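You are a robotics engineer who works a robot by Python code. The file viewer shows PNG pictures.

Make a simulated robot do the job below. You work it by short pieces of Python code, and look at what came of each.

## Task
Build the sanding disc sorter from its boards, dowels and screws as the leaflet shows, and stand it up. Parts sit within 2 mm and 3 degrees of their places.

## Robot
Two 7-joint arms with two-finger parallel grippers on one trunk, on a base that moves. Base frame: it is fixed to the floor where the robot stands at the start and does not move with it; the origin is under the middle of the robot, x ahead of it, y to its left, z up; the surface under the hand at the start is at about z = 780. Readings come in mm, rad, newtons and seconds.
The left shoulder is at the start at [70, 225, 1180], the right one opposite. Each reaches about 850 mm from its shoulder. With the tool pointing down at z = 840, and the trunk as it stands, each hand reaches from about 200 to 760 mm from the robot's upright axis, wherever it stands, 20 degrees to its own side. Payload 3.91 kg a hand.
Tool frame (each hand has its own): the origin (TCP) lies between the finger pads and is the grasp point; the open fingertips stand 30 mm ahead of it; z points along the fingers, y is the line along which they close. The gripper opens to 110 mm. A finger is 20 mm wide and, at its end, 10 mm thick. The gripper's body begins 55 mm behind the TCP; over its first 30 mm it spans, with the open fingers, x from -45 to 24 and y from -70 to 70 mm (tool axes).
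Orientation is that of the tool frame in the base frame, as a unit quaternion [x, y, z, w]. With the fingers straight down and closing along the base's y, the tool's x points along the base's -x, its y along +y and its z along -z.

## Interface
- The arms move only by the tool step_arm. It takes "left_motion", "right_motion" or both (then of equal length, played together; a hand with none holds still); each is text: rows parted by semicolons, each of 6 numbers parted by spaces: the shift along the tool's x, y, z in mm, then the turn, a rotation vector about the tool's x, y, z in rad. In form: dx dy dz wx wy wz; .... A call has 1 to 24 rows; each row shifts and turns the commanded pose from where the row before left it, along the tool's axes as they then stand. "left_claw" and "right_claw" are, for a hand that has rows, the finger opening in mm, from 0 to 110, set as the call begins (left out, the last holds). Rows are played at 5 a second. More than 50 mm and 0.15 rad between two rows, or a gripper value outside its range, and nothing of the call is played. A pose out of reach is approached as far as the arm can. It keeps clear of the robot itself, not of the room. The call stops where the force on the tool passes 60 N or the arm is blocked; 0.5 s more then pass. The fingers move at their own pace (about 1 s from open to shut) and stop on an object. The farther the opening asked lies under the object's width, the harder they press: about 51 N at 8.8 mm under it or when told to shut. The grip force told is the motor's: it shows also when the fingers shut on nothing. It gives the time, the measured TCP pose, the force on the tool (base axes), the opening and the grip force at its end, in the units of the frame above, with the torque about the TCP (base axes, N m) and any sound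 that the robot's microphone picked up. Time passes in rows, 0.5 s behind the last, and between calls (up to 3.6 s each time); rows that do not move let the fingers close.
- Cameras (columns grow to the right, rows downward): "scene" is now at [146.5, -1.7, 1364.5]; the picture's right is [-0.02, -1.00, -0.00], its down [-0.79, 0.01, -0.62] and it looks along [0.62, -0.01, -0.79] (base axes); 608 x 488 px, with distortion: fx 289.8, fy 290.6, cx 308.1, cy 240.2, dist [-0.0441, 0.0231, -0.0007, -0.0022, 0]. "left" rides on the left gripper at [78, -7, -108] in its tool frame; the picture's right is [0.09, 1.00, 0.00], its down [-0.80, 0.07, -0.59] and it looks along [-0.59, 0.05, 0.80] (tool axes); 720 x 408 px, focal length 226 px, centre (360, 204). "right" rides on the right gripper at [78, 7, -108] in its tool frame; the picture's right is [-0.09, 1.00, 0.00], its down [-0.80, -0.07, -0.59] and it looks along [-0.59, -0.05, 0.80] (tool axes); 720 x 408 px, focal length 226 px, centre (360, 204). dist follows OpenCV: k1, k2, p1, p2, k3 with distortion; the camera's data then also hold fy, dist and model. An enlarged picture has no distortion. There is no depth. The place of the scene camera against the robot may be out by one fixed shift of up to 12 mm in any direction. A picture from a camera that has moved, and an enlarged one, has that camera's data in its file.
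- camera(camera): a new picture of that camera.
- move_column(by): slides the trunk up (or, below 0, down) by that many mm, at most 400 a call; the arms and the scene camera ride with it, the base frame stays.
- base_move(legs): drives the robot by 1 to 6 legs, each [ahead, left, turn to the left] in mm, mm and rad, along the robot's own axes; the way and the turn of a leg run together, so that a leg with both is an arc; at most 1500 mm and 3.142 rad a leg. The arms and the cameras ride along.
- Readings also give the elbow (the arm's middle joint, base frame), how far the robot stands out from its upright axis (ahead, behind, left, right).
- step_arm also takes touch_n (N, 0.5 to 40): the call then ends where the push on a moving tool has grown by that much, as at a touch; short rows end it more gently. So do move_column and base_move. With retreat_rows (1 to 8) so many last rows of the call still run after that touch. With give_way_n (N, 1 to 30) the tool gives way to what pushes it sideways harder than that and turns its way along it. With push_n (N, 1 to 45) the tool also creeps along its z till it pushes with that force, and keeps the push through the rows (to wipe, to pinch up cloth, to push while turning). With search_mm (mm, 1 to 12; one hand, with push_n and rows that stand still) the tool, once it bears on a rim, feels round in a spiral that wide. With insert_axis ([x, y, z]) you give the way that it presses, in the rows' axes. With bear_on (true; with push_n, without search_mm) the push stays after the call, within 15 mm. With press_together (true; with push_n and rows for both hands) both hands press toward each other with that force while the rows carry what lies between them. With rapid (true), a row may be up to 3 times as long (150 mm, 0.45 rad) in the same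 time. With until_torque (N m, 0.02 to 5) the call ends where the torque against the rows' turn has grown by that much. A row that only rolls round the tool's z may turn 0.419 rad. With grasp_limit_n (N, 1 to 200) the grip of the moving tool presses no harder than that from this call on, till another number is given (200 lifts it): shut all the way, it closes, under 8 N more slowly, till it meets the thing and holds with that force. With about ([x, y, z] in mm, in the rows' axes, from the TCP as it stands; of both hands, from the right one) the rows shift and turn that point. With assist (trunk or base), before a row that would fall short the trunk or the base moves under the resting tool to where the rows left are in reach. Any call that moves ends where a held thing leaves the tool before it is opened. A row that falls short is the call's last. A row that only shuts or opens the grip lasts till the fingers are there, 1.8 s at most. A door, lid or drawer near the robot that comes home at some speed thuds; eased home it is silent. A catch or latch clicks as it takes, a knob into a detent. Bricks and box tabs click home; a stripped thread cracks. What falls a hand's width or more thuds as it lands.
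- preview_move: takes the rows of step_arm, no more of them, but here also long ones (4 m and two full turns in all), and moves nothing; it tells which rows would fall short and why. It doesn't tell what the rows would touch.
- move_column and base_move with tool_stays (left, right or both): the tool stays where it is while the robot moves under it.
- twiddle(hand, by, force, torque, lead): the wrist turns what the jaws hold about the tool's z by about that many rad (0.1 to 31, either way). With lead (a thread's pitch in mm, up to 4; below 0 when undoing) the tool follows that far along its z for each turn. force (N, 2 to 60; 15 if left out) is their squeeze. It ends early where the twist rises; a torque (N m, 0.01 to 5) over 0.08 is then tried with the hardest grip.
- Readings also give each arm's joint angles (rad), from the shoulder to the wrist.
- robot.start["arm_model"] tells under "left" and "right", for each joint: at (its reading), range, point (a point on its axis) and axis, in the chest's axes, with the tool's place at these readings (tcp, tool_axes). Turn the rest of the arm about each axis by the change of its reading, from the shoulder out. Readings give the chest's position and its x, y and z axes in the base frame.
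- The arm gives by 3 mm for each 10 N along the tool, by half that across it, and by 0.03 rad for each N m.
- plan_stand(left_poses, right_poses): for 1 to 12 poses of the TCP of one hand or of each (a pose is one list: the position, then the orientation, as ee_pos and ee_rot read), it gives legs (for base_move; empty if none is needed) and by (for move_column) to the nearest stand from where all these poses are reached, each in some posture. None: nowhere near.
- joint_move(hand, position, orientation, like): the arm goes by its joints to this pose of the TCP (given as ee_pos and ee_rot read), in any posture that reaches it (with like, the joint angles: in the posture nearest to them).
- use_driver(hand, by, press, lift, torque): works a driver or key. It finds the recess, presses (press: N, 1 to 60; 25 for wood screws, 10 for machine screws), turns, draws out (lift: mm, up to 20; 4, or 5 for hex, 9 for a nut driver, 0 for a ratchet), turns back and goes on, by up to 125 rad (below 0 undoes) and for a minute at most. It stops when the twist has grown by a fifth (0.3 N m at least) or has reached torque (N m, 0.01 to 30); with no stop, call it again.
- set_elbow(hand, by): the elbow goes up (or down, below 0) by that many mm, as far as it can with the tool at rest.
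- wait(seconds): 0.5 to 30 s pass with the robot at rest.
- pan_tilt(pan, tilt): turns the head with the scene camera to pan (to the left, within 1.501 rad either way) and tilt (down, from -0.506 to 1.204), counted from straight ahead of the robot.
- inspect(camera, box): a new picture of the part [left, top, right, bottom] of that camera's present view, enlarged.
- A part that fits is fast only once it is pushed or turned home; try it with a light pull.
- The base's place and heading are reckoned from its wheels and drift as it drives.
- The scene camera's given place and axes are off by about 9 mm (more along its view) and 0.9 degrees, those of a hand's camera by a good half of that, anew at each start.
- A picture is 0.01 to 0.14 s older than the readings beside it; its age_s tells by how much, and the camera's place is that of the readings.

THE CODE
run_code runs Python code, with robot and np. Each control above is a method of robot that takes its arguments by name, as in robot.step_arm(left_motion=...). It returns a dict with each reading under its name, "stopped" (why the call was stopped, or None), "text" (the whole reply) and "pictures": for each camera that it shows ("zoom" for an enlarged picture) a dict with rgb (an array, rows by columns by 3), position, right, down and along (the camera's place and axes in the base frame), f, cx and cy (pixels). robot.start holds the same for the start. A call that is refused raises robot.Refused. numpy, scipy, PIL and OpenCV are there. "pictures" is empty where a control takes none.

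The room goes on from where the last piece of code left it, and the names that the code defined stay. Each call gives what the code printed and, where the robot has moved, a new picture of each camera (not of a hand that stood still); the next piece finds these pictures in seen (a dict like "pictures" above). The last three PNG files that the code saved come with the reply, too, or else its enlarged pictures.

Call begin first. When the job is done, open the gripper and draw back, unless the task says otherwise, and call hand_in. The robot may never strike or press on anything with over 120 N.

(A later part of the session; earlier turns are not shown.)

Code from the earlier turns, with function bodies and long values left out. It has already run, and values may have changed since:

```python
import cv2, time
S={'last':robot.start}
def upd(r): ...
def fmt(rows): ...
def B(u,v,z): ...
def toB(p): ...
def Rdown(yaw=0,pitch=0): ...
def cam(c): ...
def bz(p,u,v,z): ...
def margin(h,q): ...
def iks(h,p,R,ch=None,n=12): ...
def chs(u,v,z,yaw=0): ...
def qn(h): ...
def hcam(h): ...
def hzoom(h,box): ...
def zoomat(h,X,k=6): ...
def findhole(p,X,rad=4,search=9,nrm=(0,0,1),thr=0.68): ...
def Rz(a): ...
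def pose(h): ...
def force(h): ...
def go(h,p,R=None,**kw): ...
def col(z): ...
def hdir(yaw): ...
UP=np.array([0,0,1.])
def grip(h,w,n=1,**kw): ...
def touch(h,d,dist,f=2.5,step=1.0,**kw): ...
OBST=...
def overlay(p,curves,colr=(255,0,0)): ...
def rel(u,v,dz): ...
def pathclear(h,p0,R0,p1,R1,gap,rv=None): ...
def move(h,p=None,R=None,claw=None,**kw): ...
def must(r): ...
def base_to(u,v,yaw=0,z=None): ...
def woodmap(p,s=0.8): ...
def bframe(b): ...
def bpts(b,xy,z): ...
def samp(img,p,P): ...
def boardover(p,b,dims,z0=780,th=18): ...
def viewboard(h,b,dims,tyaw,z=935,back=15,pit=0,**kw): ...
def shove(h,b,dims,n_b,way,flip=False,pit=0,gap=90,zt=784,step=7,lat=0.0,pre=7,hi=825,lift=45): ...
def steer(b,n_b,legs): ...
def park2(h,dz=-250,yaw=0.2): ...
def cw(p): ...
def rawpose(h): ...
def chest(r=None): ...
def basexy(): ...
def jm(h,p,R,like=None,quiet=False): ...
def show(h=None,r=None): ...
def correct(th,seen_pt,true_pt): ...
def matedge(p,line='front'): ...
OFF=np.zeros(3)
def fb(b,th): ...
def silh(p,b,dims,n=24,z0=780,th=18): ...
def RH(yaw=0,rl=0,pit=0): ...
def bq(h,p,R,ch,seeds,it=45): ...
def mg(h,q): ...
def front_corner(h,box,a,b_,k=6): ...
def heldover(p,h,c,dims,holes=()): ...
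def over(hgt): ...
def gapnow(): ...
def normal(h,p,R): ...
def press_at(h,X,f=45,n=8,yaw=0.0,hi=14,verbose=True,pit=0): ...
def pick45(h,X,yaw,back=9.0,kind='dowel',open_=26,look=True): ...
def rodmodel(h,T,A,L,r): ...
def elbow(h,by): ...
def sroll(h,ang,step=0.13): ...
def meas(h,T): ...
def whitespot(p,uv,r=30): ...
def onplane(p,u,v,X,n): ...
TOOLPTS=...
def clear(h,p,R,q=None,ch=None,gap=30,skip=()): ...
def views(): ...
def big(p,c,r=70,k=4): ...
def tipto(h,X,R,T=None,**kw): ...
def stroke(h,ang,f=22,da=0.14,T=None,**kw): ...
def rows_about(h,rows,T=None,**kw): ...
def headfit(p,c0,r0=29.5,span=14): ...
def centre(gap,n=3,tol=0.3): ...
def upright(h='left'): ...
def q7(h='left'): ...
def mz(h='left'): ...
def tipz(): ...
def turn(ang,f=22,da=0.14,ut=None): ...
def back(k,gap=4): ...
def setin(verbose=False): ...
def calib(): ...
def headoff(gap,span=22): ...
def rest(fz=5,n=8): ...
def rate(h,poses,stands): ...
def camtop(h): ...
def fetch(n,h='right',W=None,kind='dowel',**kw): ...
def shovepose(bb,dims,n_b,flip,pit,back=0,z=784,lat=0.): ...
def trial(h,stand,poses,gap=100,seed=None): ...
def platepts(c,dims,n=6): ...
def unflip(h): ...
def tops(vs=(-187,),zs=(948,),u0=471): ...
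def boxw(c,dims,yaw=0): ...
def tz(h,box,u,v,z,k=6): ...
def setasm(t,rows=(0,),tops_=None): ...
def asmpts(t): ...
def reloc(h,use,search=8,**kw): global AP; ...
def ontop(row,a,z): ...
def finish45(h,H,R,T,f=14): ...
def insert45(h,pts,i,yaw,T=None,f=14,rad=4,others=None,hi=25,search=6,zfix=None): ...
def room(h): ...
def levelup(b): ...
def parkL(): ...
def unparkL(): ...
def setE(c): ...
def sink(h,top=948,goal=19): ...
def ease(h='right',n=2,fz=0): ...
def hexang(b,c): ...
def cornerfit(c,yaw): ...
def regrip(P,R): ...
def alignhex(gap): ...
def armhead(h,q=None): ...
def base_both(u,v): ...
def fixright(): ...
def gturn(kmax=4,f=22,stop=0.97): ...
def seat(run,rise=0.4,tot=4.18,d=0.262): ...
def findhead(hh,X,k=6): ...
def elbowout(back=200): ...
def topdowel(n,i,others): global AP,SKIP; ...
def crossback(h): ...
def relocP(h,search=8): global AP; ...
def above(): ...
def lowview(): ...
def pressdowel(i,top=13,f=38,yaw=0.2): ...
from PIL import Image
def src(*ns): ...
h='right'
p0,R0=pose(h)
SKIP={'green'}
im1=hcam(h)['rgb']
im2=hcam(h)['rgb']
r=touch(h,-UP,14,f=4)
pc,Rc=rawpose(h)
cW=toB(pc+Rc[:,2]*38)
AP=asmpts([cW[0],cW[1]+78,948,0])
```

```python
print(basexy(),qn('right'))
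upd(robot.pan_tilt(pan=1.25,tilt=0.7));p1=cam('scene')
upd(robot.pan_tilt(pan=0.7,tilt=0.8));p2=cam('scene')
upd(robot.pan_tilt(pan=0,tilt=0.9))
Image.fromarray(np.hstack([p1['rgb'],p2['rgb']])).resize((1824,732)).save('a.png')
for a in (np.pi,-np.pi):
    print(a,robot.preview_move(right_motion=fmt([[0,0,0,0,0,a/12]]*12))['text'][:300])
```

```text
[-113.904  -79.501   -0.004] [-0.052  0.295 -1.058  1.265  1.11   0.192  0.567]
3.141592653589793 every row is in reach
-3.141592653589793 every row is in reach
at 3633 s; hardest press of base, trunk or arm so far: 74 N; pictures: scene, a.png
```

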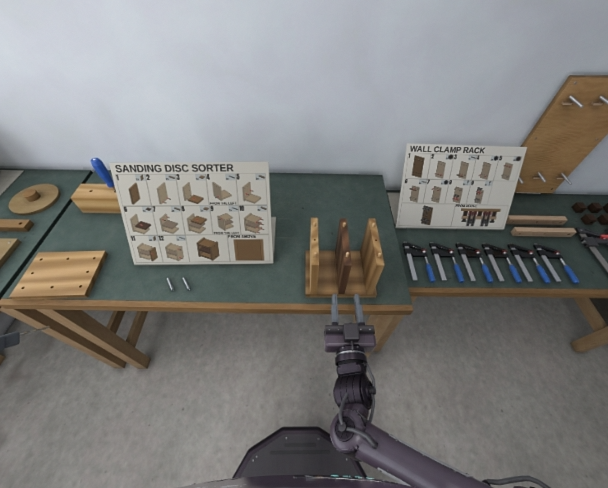

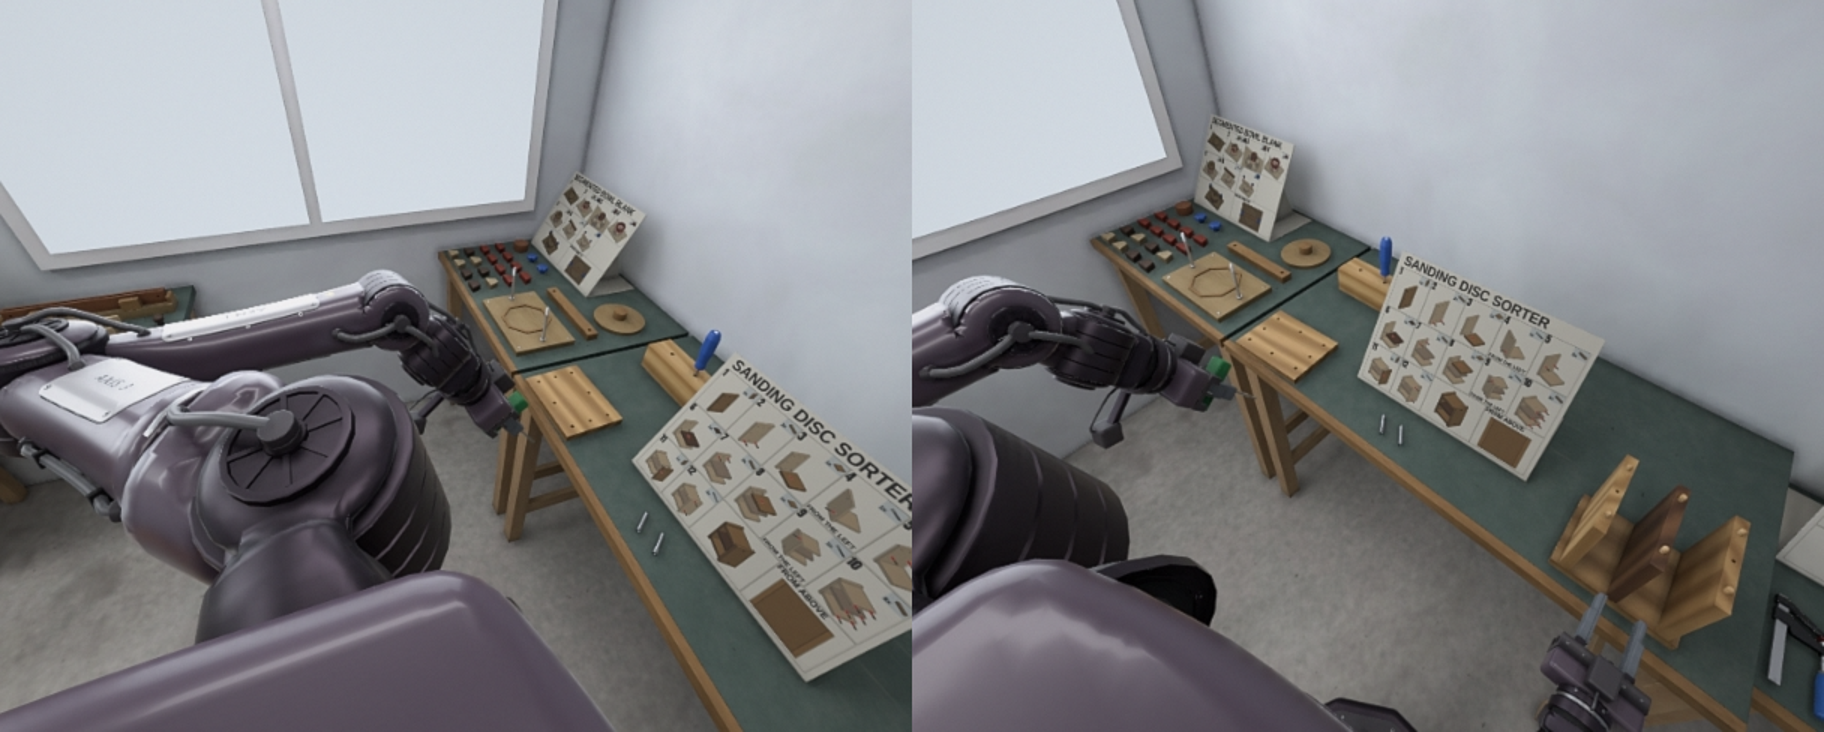

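```python
for n,(u,v) in dict(far_corner=(440,250),side_bench_back=(195,287),side_bench_front=(195,315),sb_left=(0,308)).items():
    print(n,bz(p1,u/1.5,v/1.5,780).round())
print('floor/wall',bz(p2,(1000-912)/1.5,472/1.5,0).round(),bz(p2,(1200-912)/1.5,355/1.5,0).round(),'leg',bz(p1,15/1.5,500/1.5,0).round())
print(S['last']['stands out'],toB(S['last']['left_elbow']).round(),toB(pose('left')[0]).round())
```

```text
far_corner [ 420. 1548.  780.]
side_bench_back [-469. 1578.  780.]
side_bench_front [-451. 1388.  780.]
sb_left [-1056.  1651.   780.]
floor/wall [-253. 1708.    0.] [ 655. 1634.    0.] leg [-1417.  1548.     0.]
[480.0, 265.0, 537.0, 374.0] [-257.  366. 1298.] [ 178.  404. 1068.]
at 3633 s; hardest press of base, trunk or arm so far: 74 N; pictures: none, as the robot has not moved
```

```python
must(move(h,B(310,-200,960),Rdown(0.1,1.1),quiet=True))
must(move(h,B(320,-230,1040),Rdown(0.2,0.6),quiet=True));print(qn(h));room(h)
bB2=np.array([468.6,623.6,0.034]);DB=(150,200)
way=steer(bB2,(-1,0),[(30,0.01),(32,0.0)]);print(way)
poses=[(B(470,623,935)+hdir(0)*15,Rdown(0,0)),shovepose(bB2,DB,(-1,0),True,0,7,825),shovepose(bB2,DB,(-1,0),True,0,7),shovepose(way[-1],DB,(-1,0),True,0)]
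print([toB(p[0]).round() for p in poses],toB(poses[1][1][:,0]))
for st in [(0,700,1300),(0,760,1300),(-40,760,1280),(40,760,1300),(0,800,1300),(-40,700,1280),(40,700,1330)]: trial(h,st,poses,gap=84)
```

```text
[-0.197 -0.091  0.082  2.278 -0.986 -1.443  0.698]
  room {} [-0.197 -0.091  0.082  2.278 -0.986 -1.443  0.698] [-103. -271. 1053.]
[array([438.608, 622.94 ,   0.01 ]), array([406.609, 622.78 ,   0.   ])]
[array([485., 623., 935.]), array([561., 627., 855.]), array([561., 627., 814.]), array([492., 623., 814.])] [-0.999 -0.034  0.   ]
(0, 700, 1300) 0.16  | 0.18  | 0.21  | 0.18 
(0, 760, 1300) 0.18  | 0.20  | 0.23  | 0.22 
(-40, 760, 1280) 0.04  | 0.31  | 0.32  | 0.34 
(40, 760, 1300) 0.17  | 0.21  | 0.23  | 0.22 
(0, 800, 1300) 0.18  | 0.22  | 0.25  | 0.24 
(-40, 700, 1280) 0.15  | 0.17  | 0.25  | 0.18 
(40, 700, 1330) 0.12  | 0.29  | 0.29  | 0.36
at 3636 s; hardest press of base, trunk or arm so far: 74 N; pictures: scene, right
```

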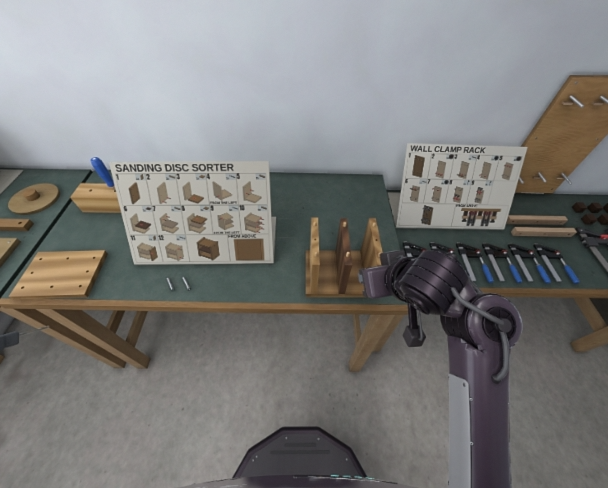

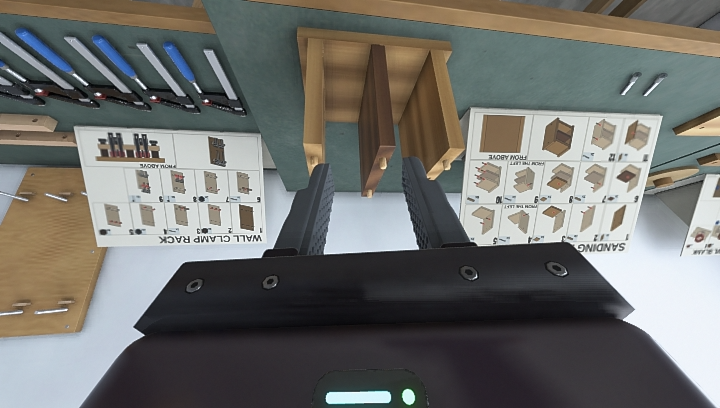

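```python
must(move('right',rel(480,-300,-270),Rdown(0.2,0.5),quiet=True))
base_to(-310,-79)
jm('right',rel(500,-230,-300),Rdown(0.4,0.7),like=[0.8,0.9,-1.1,2.0,-0.7,-0.5,1.5],quiet=True);print(qn('right'))
base_to(-140,560)
must(go(h,B(440,400,900),Rdown(0.1,0.75),claw=100,quiet=True));room(h)
p=hcam(h);Image.fromarray(p['rgb'][::-1,::-1]).resize((1440,816)).save('a.png')
```

```text
base [-313.399  -75.889   -0.003]
[ 0.555  1.251 -0.794  2.114 -0.778 -0.475  1.595]
base [-142.875  556.296    0.006]
  room {} [ 0.536  0.703 -1.07   1.578 -0.201 -0.778  1.276] [  51.  150. 1149.]
at 3653 s; hardest press of base, trunk or arm so far: 74 N; pictures: scene, right, left, a.png
```

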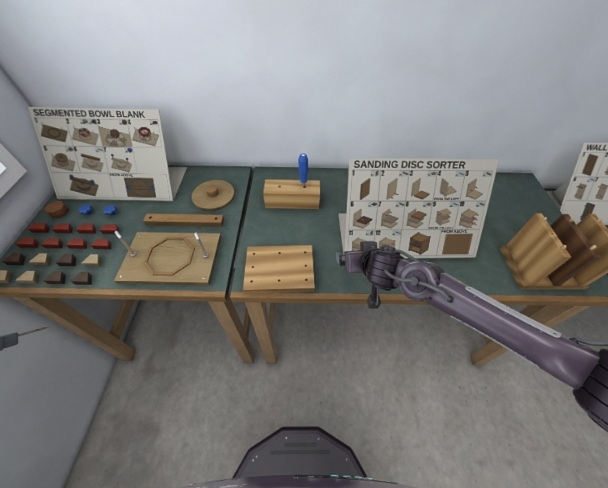

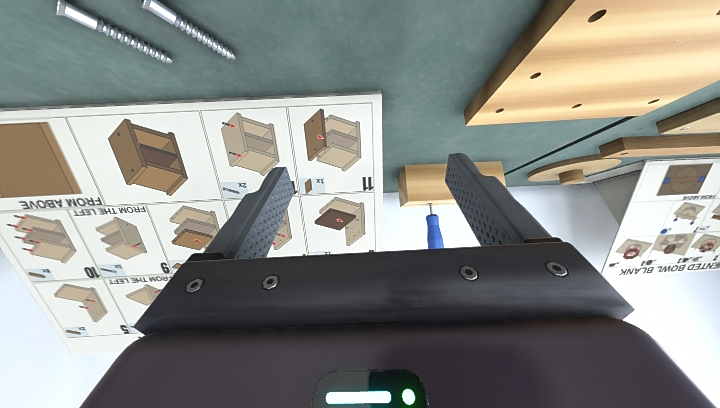

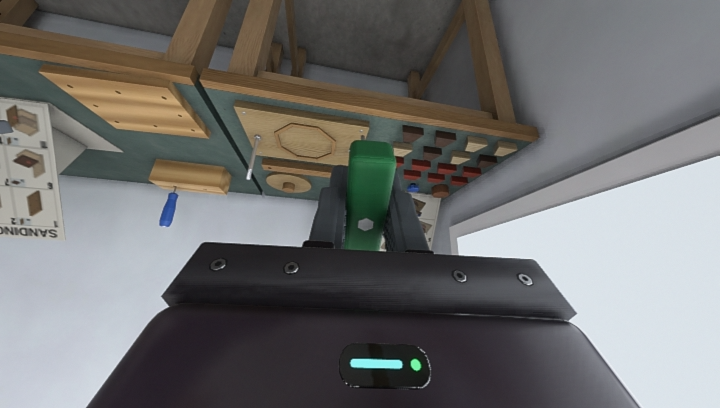

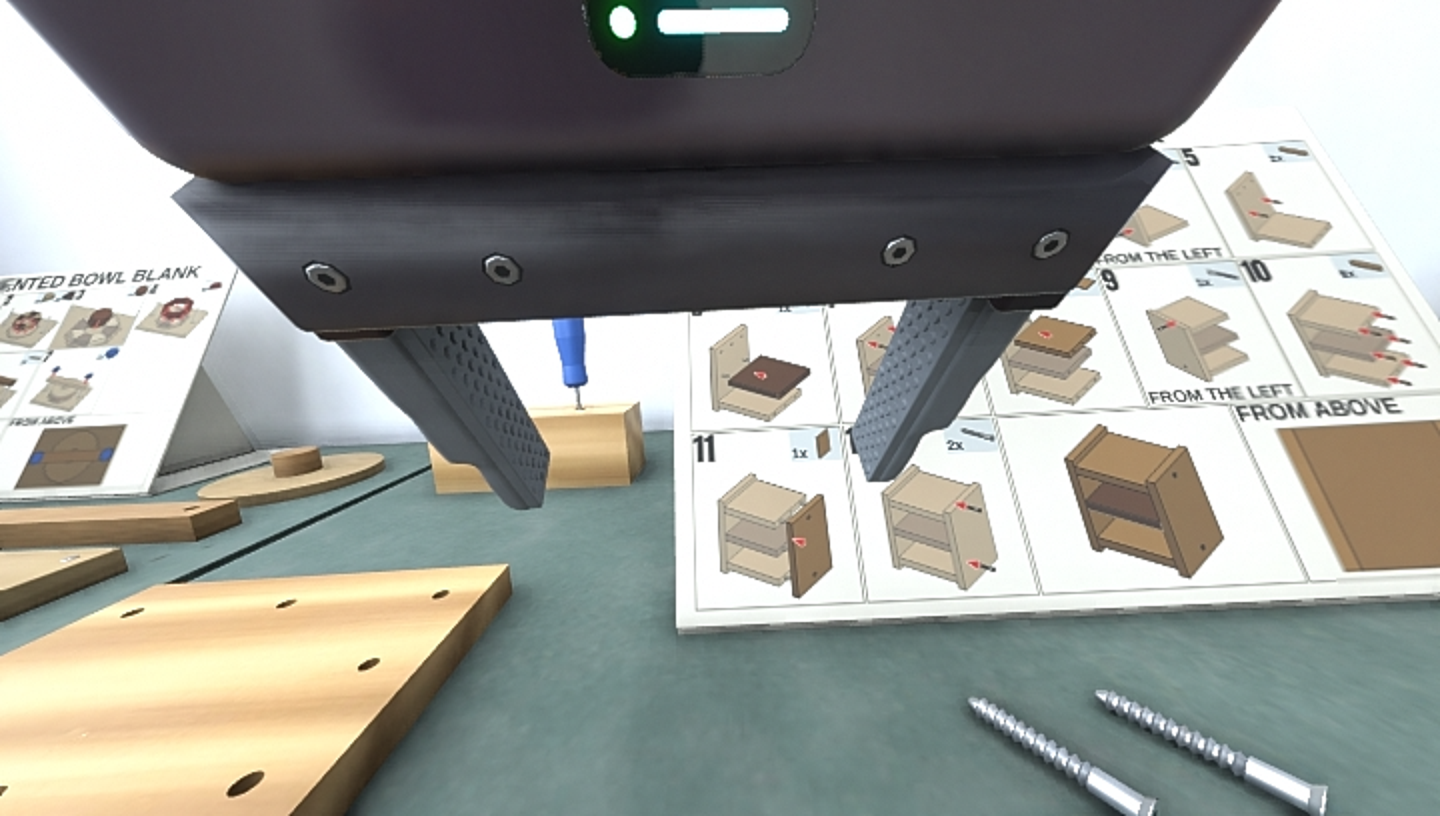

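```python
z1=hzoom(h,[280,100,400,168]);z2=hzoom(h,[190,105,310,173]);z3=hzoom(h,[70,105,230,196])
ims=[cv2.resize(z['rgb'][::-1,::-1],(1080,612),interpolation=cv2.INTER_CUBIC) for z in (z1,z2,z3)]
Image.fromarray(ims[0]).save('a.png');Image.fromarray(ims[1]).save('b.png');Image.fromarray(ims[2]).save('c.png')
```

```text
at 3653 s; hardest press of base, trunk or arm so far: 74 N; pictures: a.png, b.png, c.png
```

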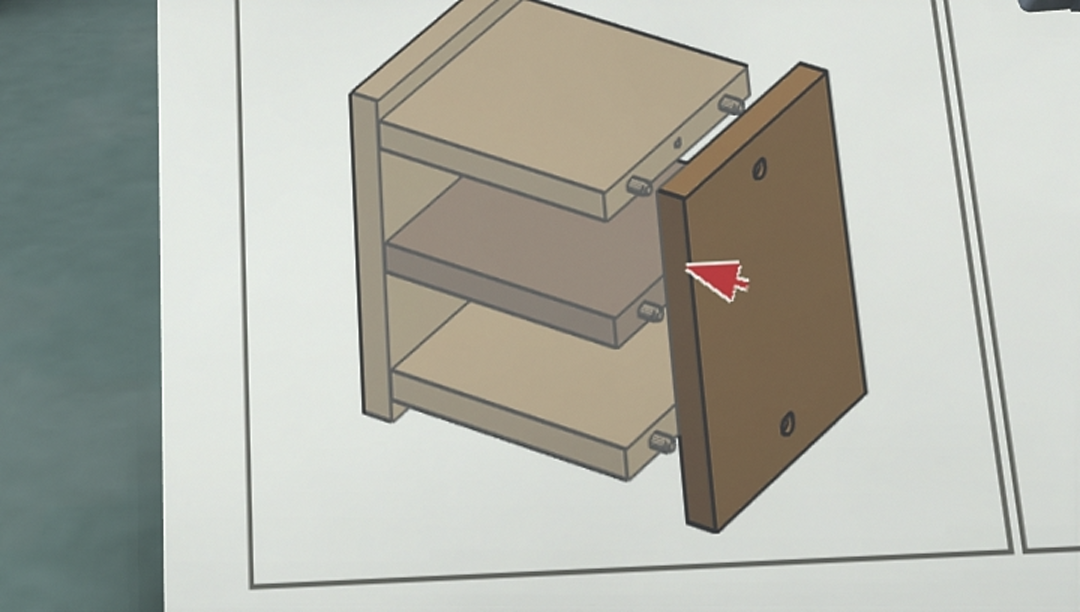

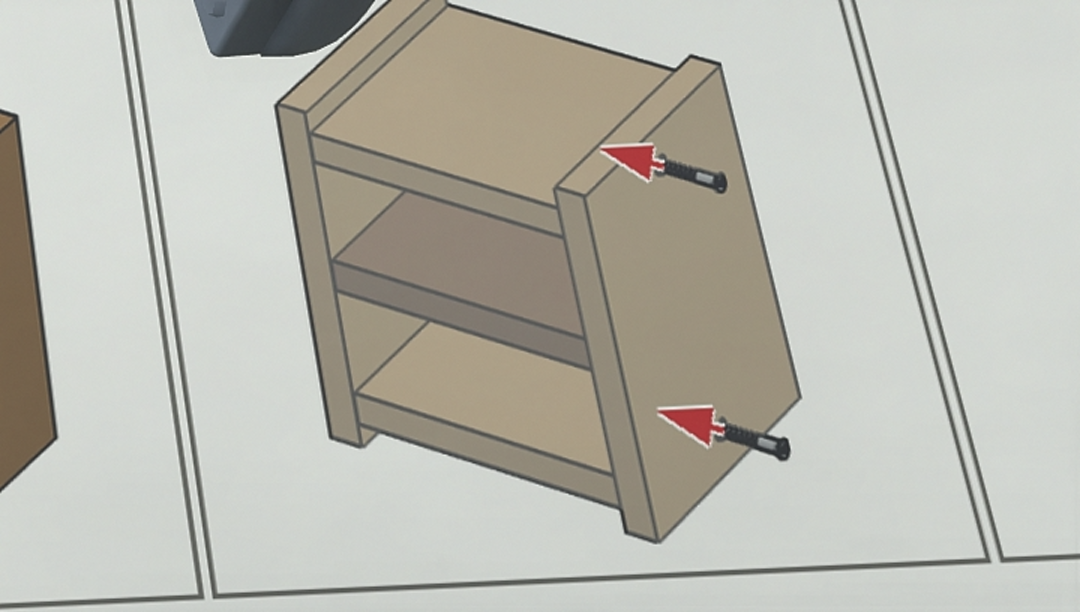

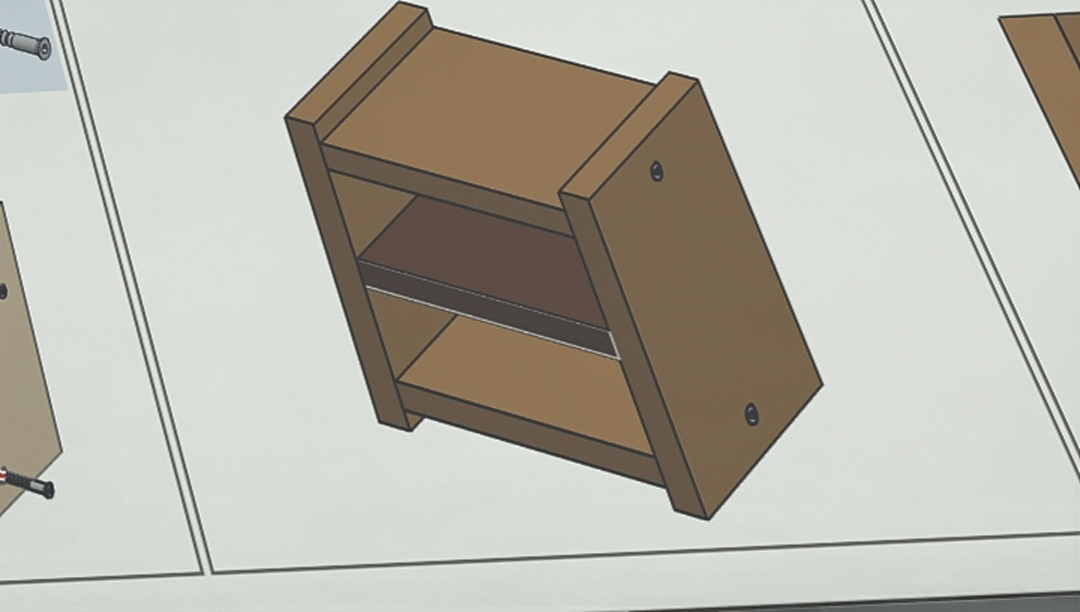

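```python
must(move(h,B(380,420,1010),Rdown(0.1,0.5),claw=84,quiet=True))
base_to(-10,760,z=1305)
print(toB(pose(h)[0]).round(),qn(h))
b=viewboard(h,bB2,DB,0.0,z=955,back=15);room(h)
print(matedge(hcam(h)))
Image.fromarray(S['lb']).save('a.png')
```

```text
base [-13.274 756.604   0.009]
[514. 624. 967.] [ 0.581  0.552 -0.639  1.806 -1.426 -1.04   2.021]
  board [470.195 622.194   0.038] edge points [22, 0, 22, 22] grow 0.35 mad 0.06
  room {} [ 1.386  0.572 -1.583  1.557 -1.449 -0.154  2.545] [ 320.  383. 1257.]
{'u': np.float64(389.5), 'v': np.float64(340.0), 'slope': np.float64(0.02), 'n': 9, 'span': np.float64(80.0)}
at 3659 s; hardest press of base, trunk or arm so far: 74 N; pictures: scene, right, left, a.png
```

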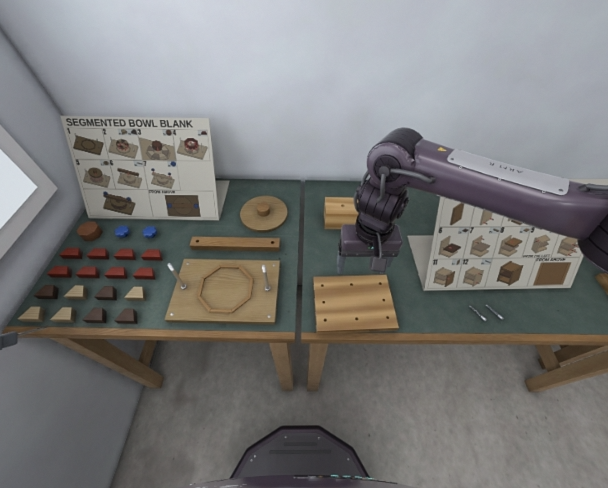

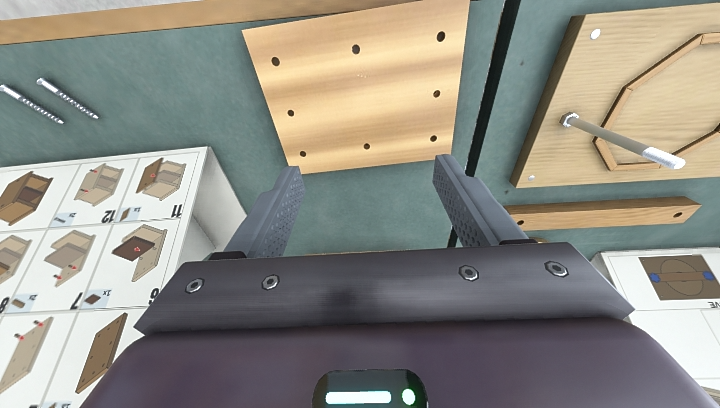

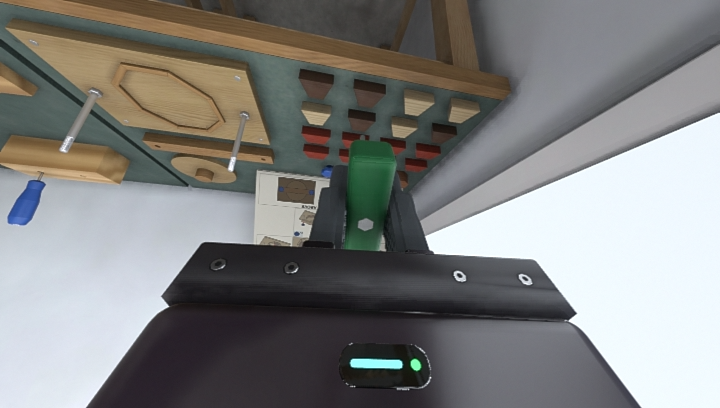

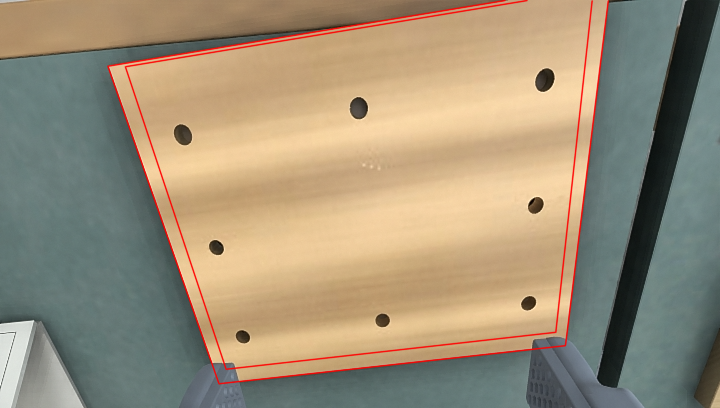

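```python
p=hcam(h)
HB=[(48,78),(48,0),(48,-78),(0,78),(0,-78),(-48,78),(-48,0),(-48,-78)]
for xy in HB:
    X=bpts(b,np.array([xy],float),798)[0];d=findhole(zoomat(h,X,4),X)
    if d: print(xy,(Rz(-b[2])@(toB(d['X'])-np.r_[b[:2],0]))[:2].round(1),round(d['r'],2))
w=woodmap(p)
for v in (440,480,510):
    ts=np.arange(350,410,0.5);pr=samp(w,p,np.array([B(t,v,780) for t in ts]));k=np.nonzero(pr>0.03)[0];print(v,ts[k[[0,-1]]] if len(k) else None)
way=steer(b,(-1,0),[(31,0.012),(31.5,0.0)]);print(way)
shove(h,b,DB,(-1,0),way,flip=True,gap=84)
b=viewboard(h,way[-1],DB,0.0,z=945,back=-5);room(h)
Image.fromarray(S['lb']).save('a.png')
```

```text
(48, 78) [47.7 78. ] 3.87
(48, 0) [47.8  0.2] 3.89
(48, -78) [ 47.8 -77.7] 3.89
(0, 78) [-0.1 78. ] 3.6
(0, -78) [ -0.1 -77.7] 3.6
(-48, 78) [-48.   78.1] 3.91
(-48, 0) [-48.    0.2] 3.9
(-48, -78) [-48.1 -77.7] 3.92
440 [373.5 391. ]
480 [374.  391.5]
510 [377. 392.]
[array([439.206, 621.422,   0.012]), array([407.706, 621.233,   0.   ])]
  shoved; F [ 1.3 -0.2  1.6]
  board [407.87  621.856  -0.001] edge points [21, 24, 10, 9] grow 0.16 mad 0.05
  room {} [ 1.506  0.677 -1.817  1.904 -1.316 -0.138  2.789] [ 306.  356. 1285.]
at 3669 s; hardest press of base, trunk or arm so far: 74 N; pictures: scene, right, a.png
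```

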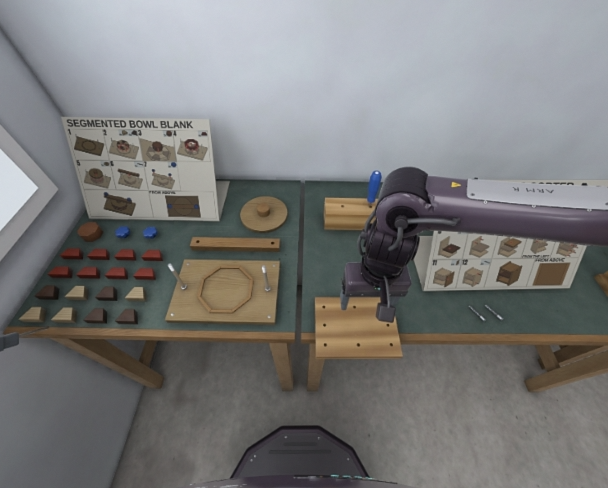

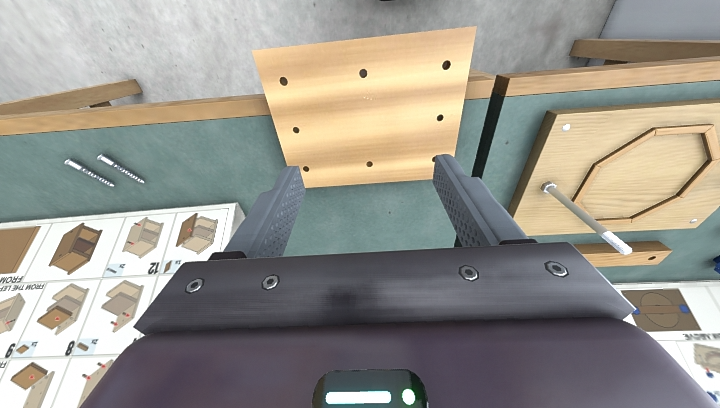

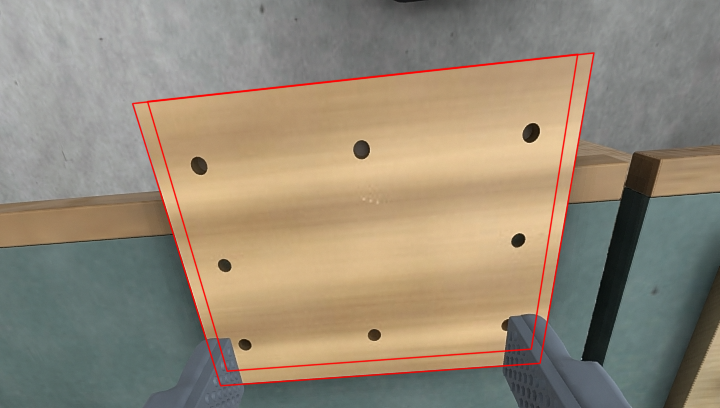

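```python
bS=b.copy()
bg=np.array([b[0],b[1]+39,0.0])
levelup(bg);show(h)
p=hcam(h)
Image.fromarray(boardover(p,bS,DB)).resize((1440,816)).save('a.png')
```

```text
base [-132.728  794.555    0.003]
right p [285.2 660.5 789.8] z [ 1.     0.002 -0.007] y [-0.007  0.    -1.   ] F [ 0.4 -0.   0.1] M [ 0.03 -0.01 -0.01] gap 43.7 0.0
[-0.079  0.382 -1.129  1.293  1.19   0.176 -0.93 ]
right p [285.2 660.5 789.8] z [ 1.     0.002 -0.007] y [-0.007  0.    -1.   ] F [ 0.4 -0.   0.1] M [ 0.03 -0.01 -0.01] gap 43.7 0.0
at 3683 s; hardest press of base, trunk or arm so far: 74 N; pictures: scene, right, left, a.png
```

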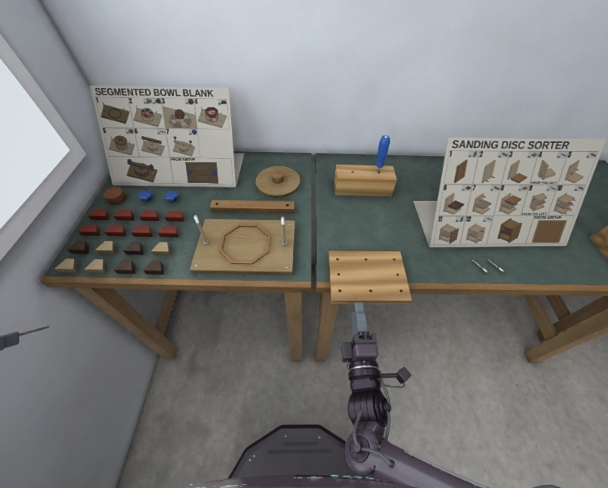

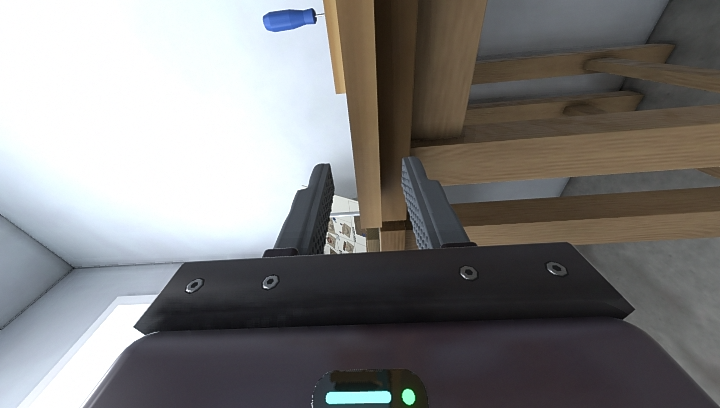

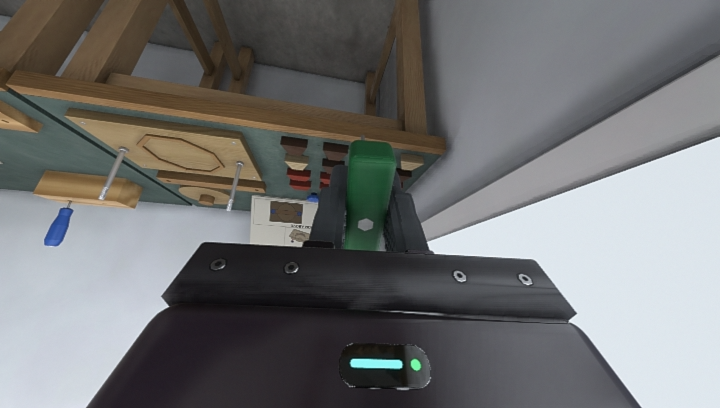

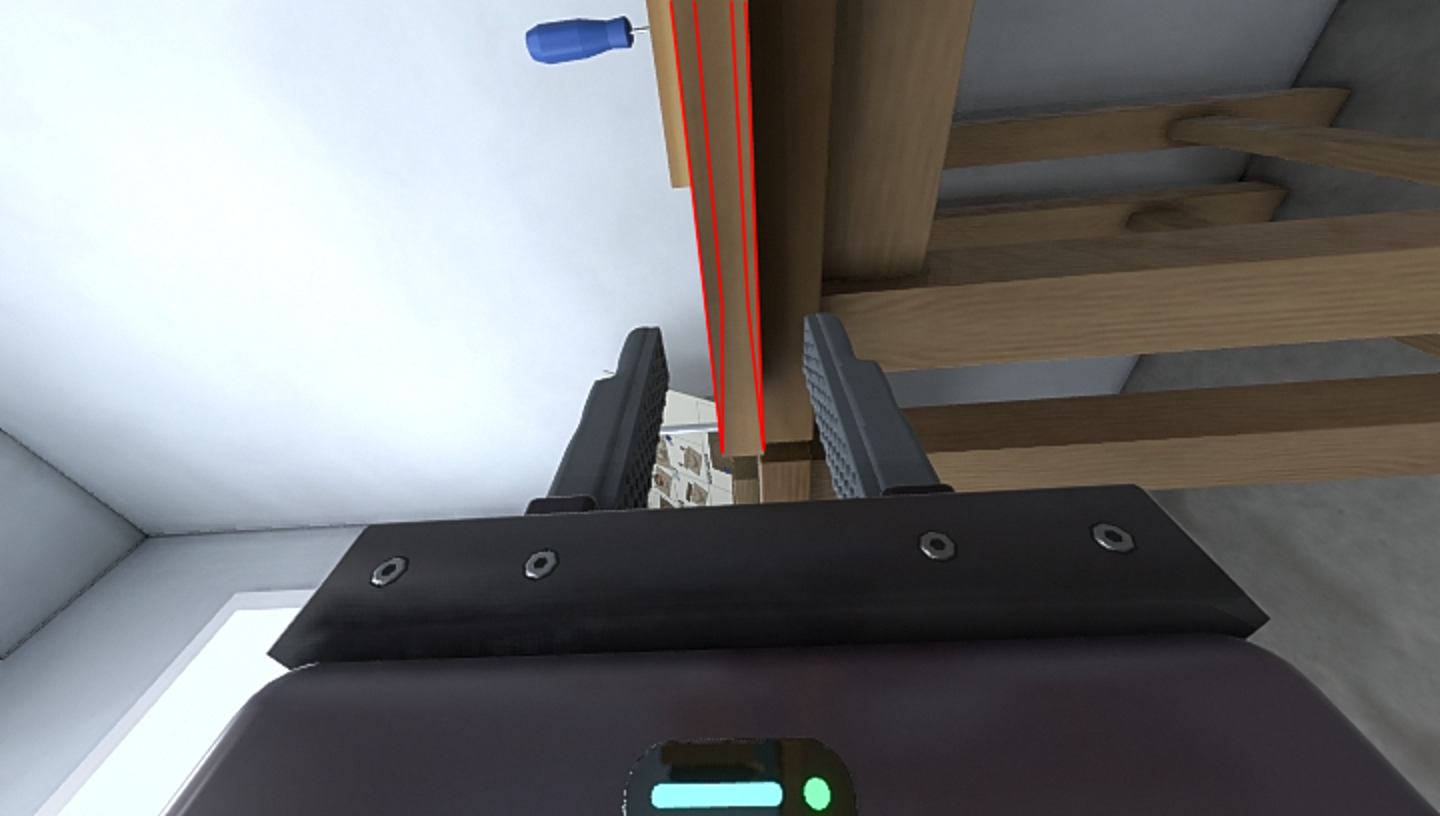

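```python
SK0=set(SKIP);SKIP={'green','bench'}
r=move(h,B(bS[0]-70.5,bg[1],789),RH(0,np.pi/2),step=6,touch_n=4,quiet=True);print(r['stopped']);show(h)
must(r)
grip(h,0,n=5);show(h)
pg,Rg=pose(h);PB=Rg.T@(B(bS[0],bS[1],789)-pg);print('PB',PB.round(1))
must(move(h,pose(h)[0]+UP*15,step=4,quiet=True,tail=2,contact=True));show(h)
must(move(h,pose(h)[0]+UP*25,step=10,quiet=True,tail=2));show(h)
SKIP=SK0
TOOLPTS['right']=platepts(PB,(200,18,150))
p=hcam(h);Image.fromarray(overlay(p,heldover(p,h,PB,(200,18,150)))).resize((1440,816)).save('a.png')
```

```text
None
right p [337.1 660.4 788.6] z [ 1.    -0.001  0.002] y [ 0.002 -0.004 -1.   ] F [ 0.8 -0.3 -0.7] M [-0.01 -0.01 -0.05] gap 43.7 0.1
right p [336.9 660.6 788.7] z [1.    0.001 0.002] y [ 0.002  0.    -1.   ] F [0.5 1.6 0.6] M [-0.04  0.08  0.02] gap 17.7 50.8
PB [38.8  0.1 70.6]
right p [337.5 659.4 803.2] z [1.    0.    0.005] y [ 0.005 -0.    -1.   ] F [-0.9  0.2 -3.3] M [0.16 0.27 0.01] gap 17.7 50.6
right p [335.4 659.8 827.5] z [1.    0.    0.005] y [ 0.005 -0.    -1.   ] F [-0.  -0.5 -4. ] M [0.18 0.32 0.01] gap 17.7 50.6
at 3690 s; hardest press of base, trunk or arm so far: 74 N; pictures: scene, right, a.png
```

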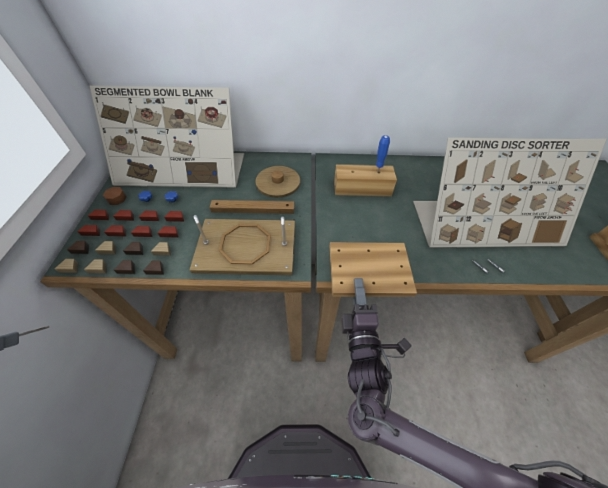

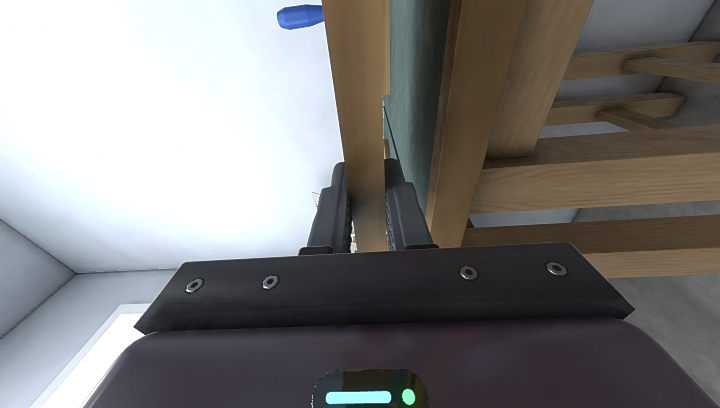

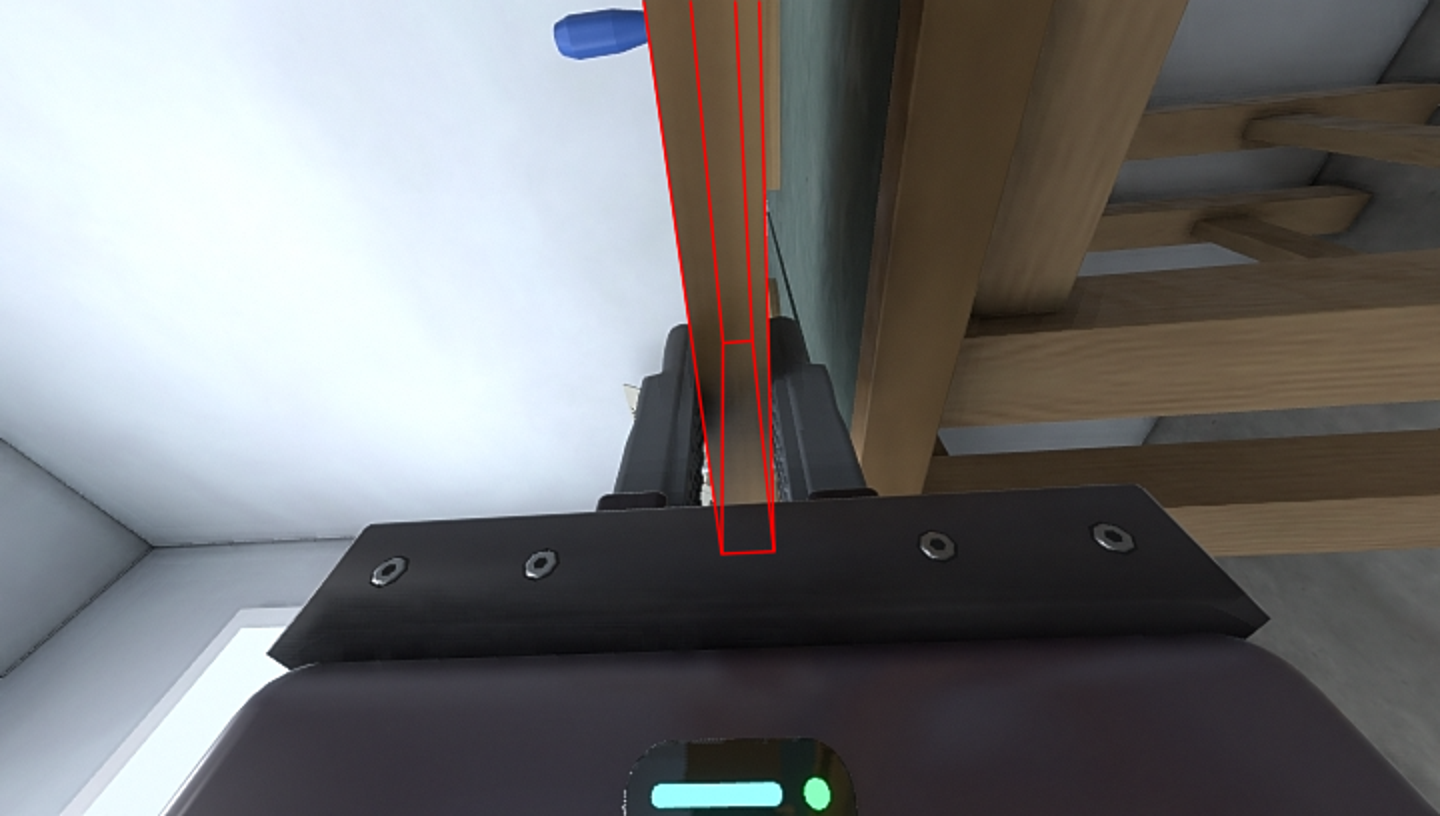

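```python
col(1345)
must(move(h,B(380,640,970),RH(0,np.pi/2),step=20,quiet=True));print(qn(h))
print(pathclear(h,*pose(h),pose(h)[0],pose(h)[1],18,np.array([0,0,np.pi])))
sroll(h,np.pi,step=0.11);show(h);print(qn(h))
p=hcam(h);Image.fromarray(overlay(p,heldover(p,h,PB,(200,18,150)))).resize((1440,816)).save('a.png')
```

```text
[ 0.066  0.581 -1.054  1.663  1.03  -0.099 -1.066]
{'bench': 52}
right p [379.9 640.4 971.3] z [ 1.     0.    -0.003] y [0.003 0.001 1.   ] F [ 0.7  0.3 -3.4] M [-0.16  0.29  0.01] gap 17.7 51.2
[-0.283  0.251 -0.466  1.737  0.52   0.129  1.749]
at 3699 s; hardest press of base, trunk or arm so far: 74 N; pictures: scene, right, left, a.png
```

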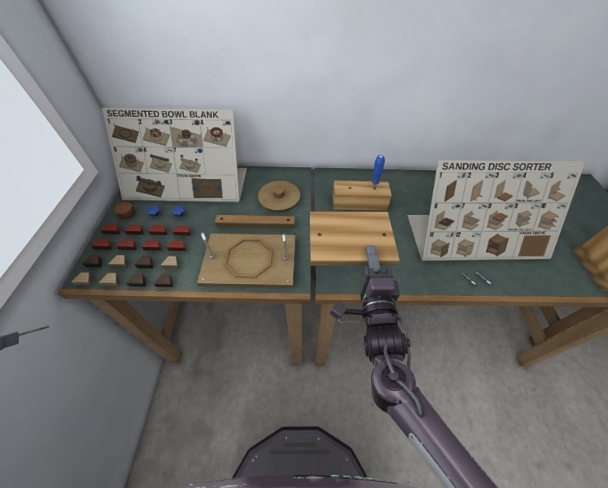

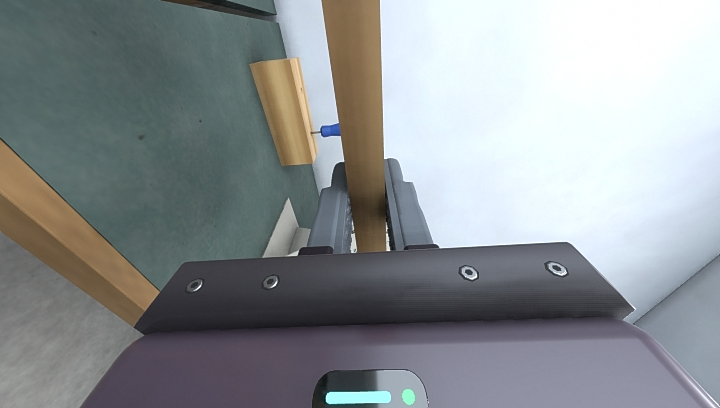

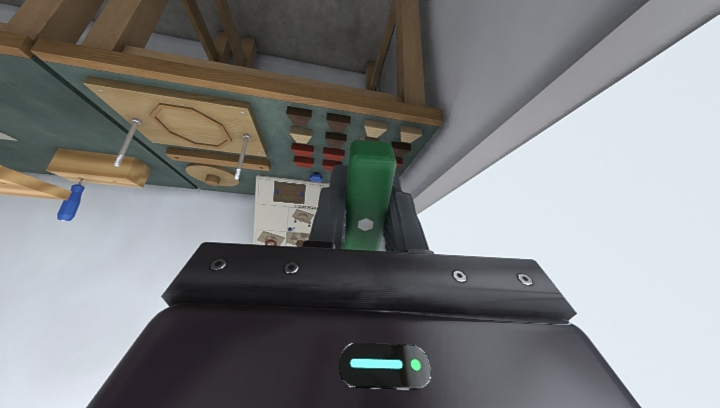

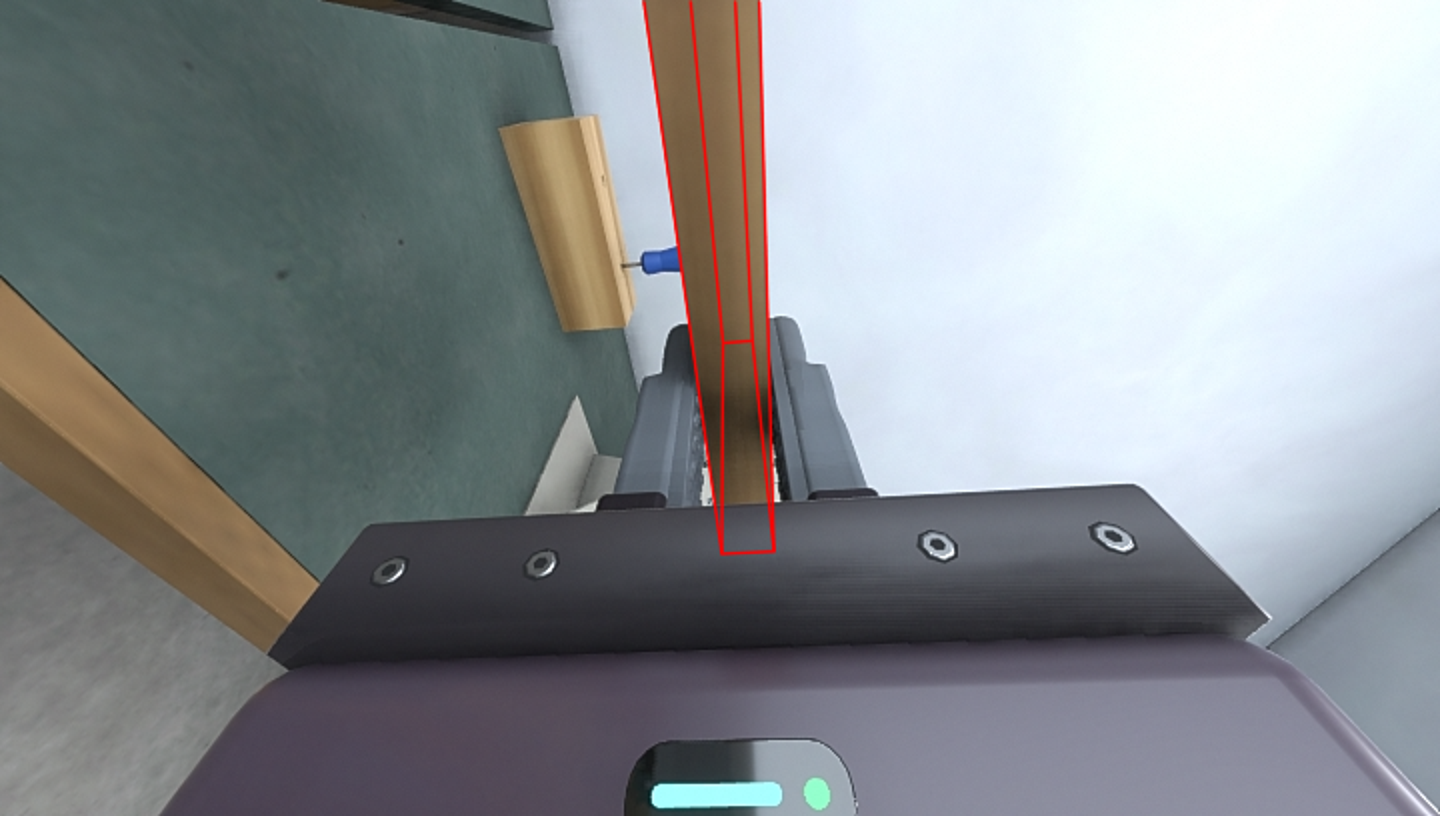

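```python
R3=RH(0,1.5*np.pi)
must(move(h,B(370,794-300,1020),R3,step=20,quiet=True));print(qn(h))
base_to(-140,-170)
print(toB(pose(h)[0]).round(),qn(h))
for st in [(-40,-170,1345),(-60,-200,1345),(-30,-220,1345),(-60,-130,1345)]:
    trial('right',st,[(B(406,-229,1000),R3),(B(406,-229,960),R3),(B(406,-450,1020),R3)],gap=18)
    ch=chs(*st)
    for yw in (0,-0.5,-np.pi/2,-np.pi):
        R=Rdown(yw,0);P=B(477,-190,1248)-R@np.array([78,-7,-108.])
        qs=iks('left',P,R,ch,8);print('   L',round(yw,2),[(round(margin('left',q),2),q.round(1).tolist()) for q in qs[:1]])
```

```text
[-0.456  0.555 -0.157  1.909  0.382  0.075  2.046]
base [-144.693 -162.612    0.003]
[ 358. -463. 1020.] [-0.457  0.555 -0.157  1.911  0.382  0.075  2.046]
(-40, -170, 1345) 0.61 ('dow', 16) | 0.57 ('dow', -3) | 0.49 
   L 0 []
   L -0.5 []
   L -1.57 [(0.12, [2.0, -0.3, -2.1, 1.0, -1.2, 0.7, 1.3])]
   L -3.14 [(0.31, [2.1, 0.1, -2.0, 1.7, -1.2, 0.5, 0.0])]
(-60, -200, 1345) 0.50 ('dow', 16) | 0.49 ('dow', -3) | 0.52 
   L 0 [(0.0, [1.8, -0.2, -2.1, 0.6, -1.5, 0.6, 2.3])]
   L -0.5 [(0.11, [1.9, -0.3, -2.4, 0.7, -1.2, 0.9, 2.1])]
   L -1.57 [(0.0, [1.8, -0.2, -1.9, 0.9, -1.5, 0.4, 1.1])]
   L -3.14 [(0.3, [2.1, 0.2, -2.0, 1.7, -1.2, 0.5, -0.1])]
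(-30, -220, 1345) 0.49 ('dow', 16) | 0.46 ('dow', -3) | 0.46 
   L 0 [(0.1, [1.9, 0.0, -2.0, 1.0, -1.4, 0.5, 2.5])]
   L -0.5 [(0.0, [1.8, -0.1, -1.9, 0.9, -1.5, 0.4, 2.0])]
   L -1.57 [(0.0, [1.8, -0.0, -1.8, 1.2, -1.5, 0.3, 1.2])]
   L -3.14 [(0.3, [2.1, 0.3, -2.0, 1.8, -1.2, 0.4, -0.0])]
(-60, -130, 1345) 0.67 ('dow', 16) | 0.64 ('dow', -3) | 0.54 
   L 0 [(0.01, [1.0, -0.4, -0.3, 0.9, 0.3, -2.0, 0.3])]
   L -0.5 []
   L -1.57 []
   L -3.14 [(0.3, [2.1, -0.1, -2.0, 1.5, -1.2, 0.5, -0.0])]
at 3707 s; hardest press of base, trunk or arm so far: 74 N; pictures: scene, right, left
```

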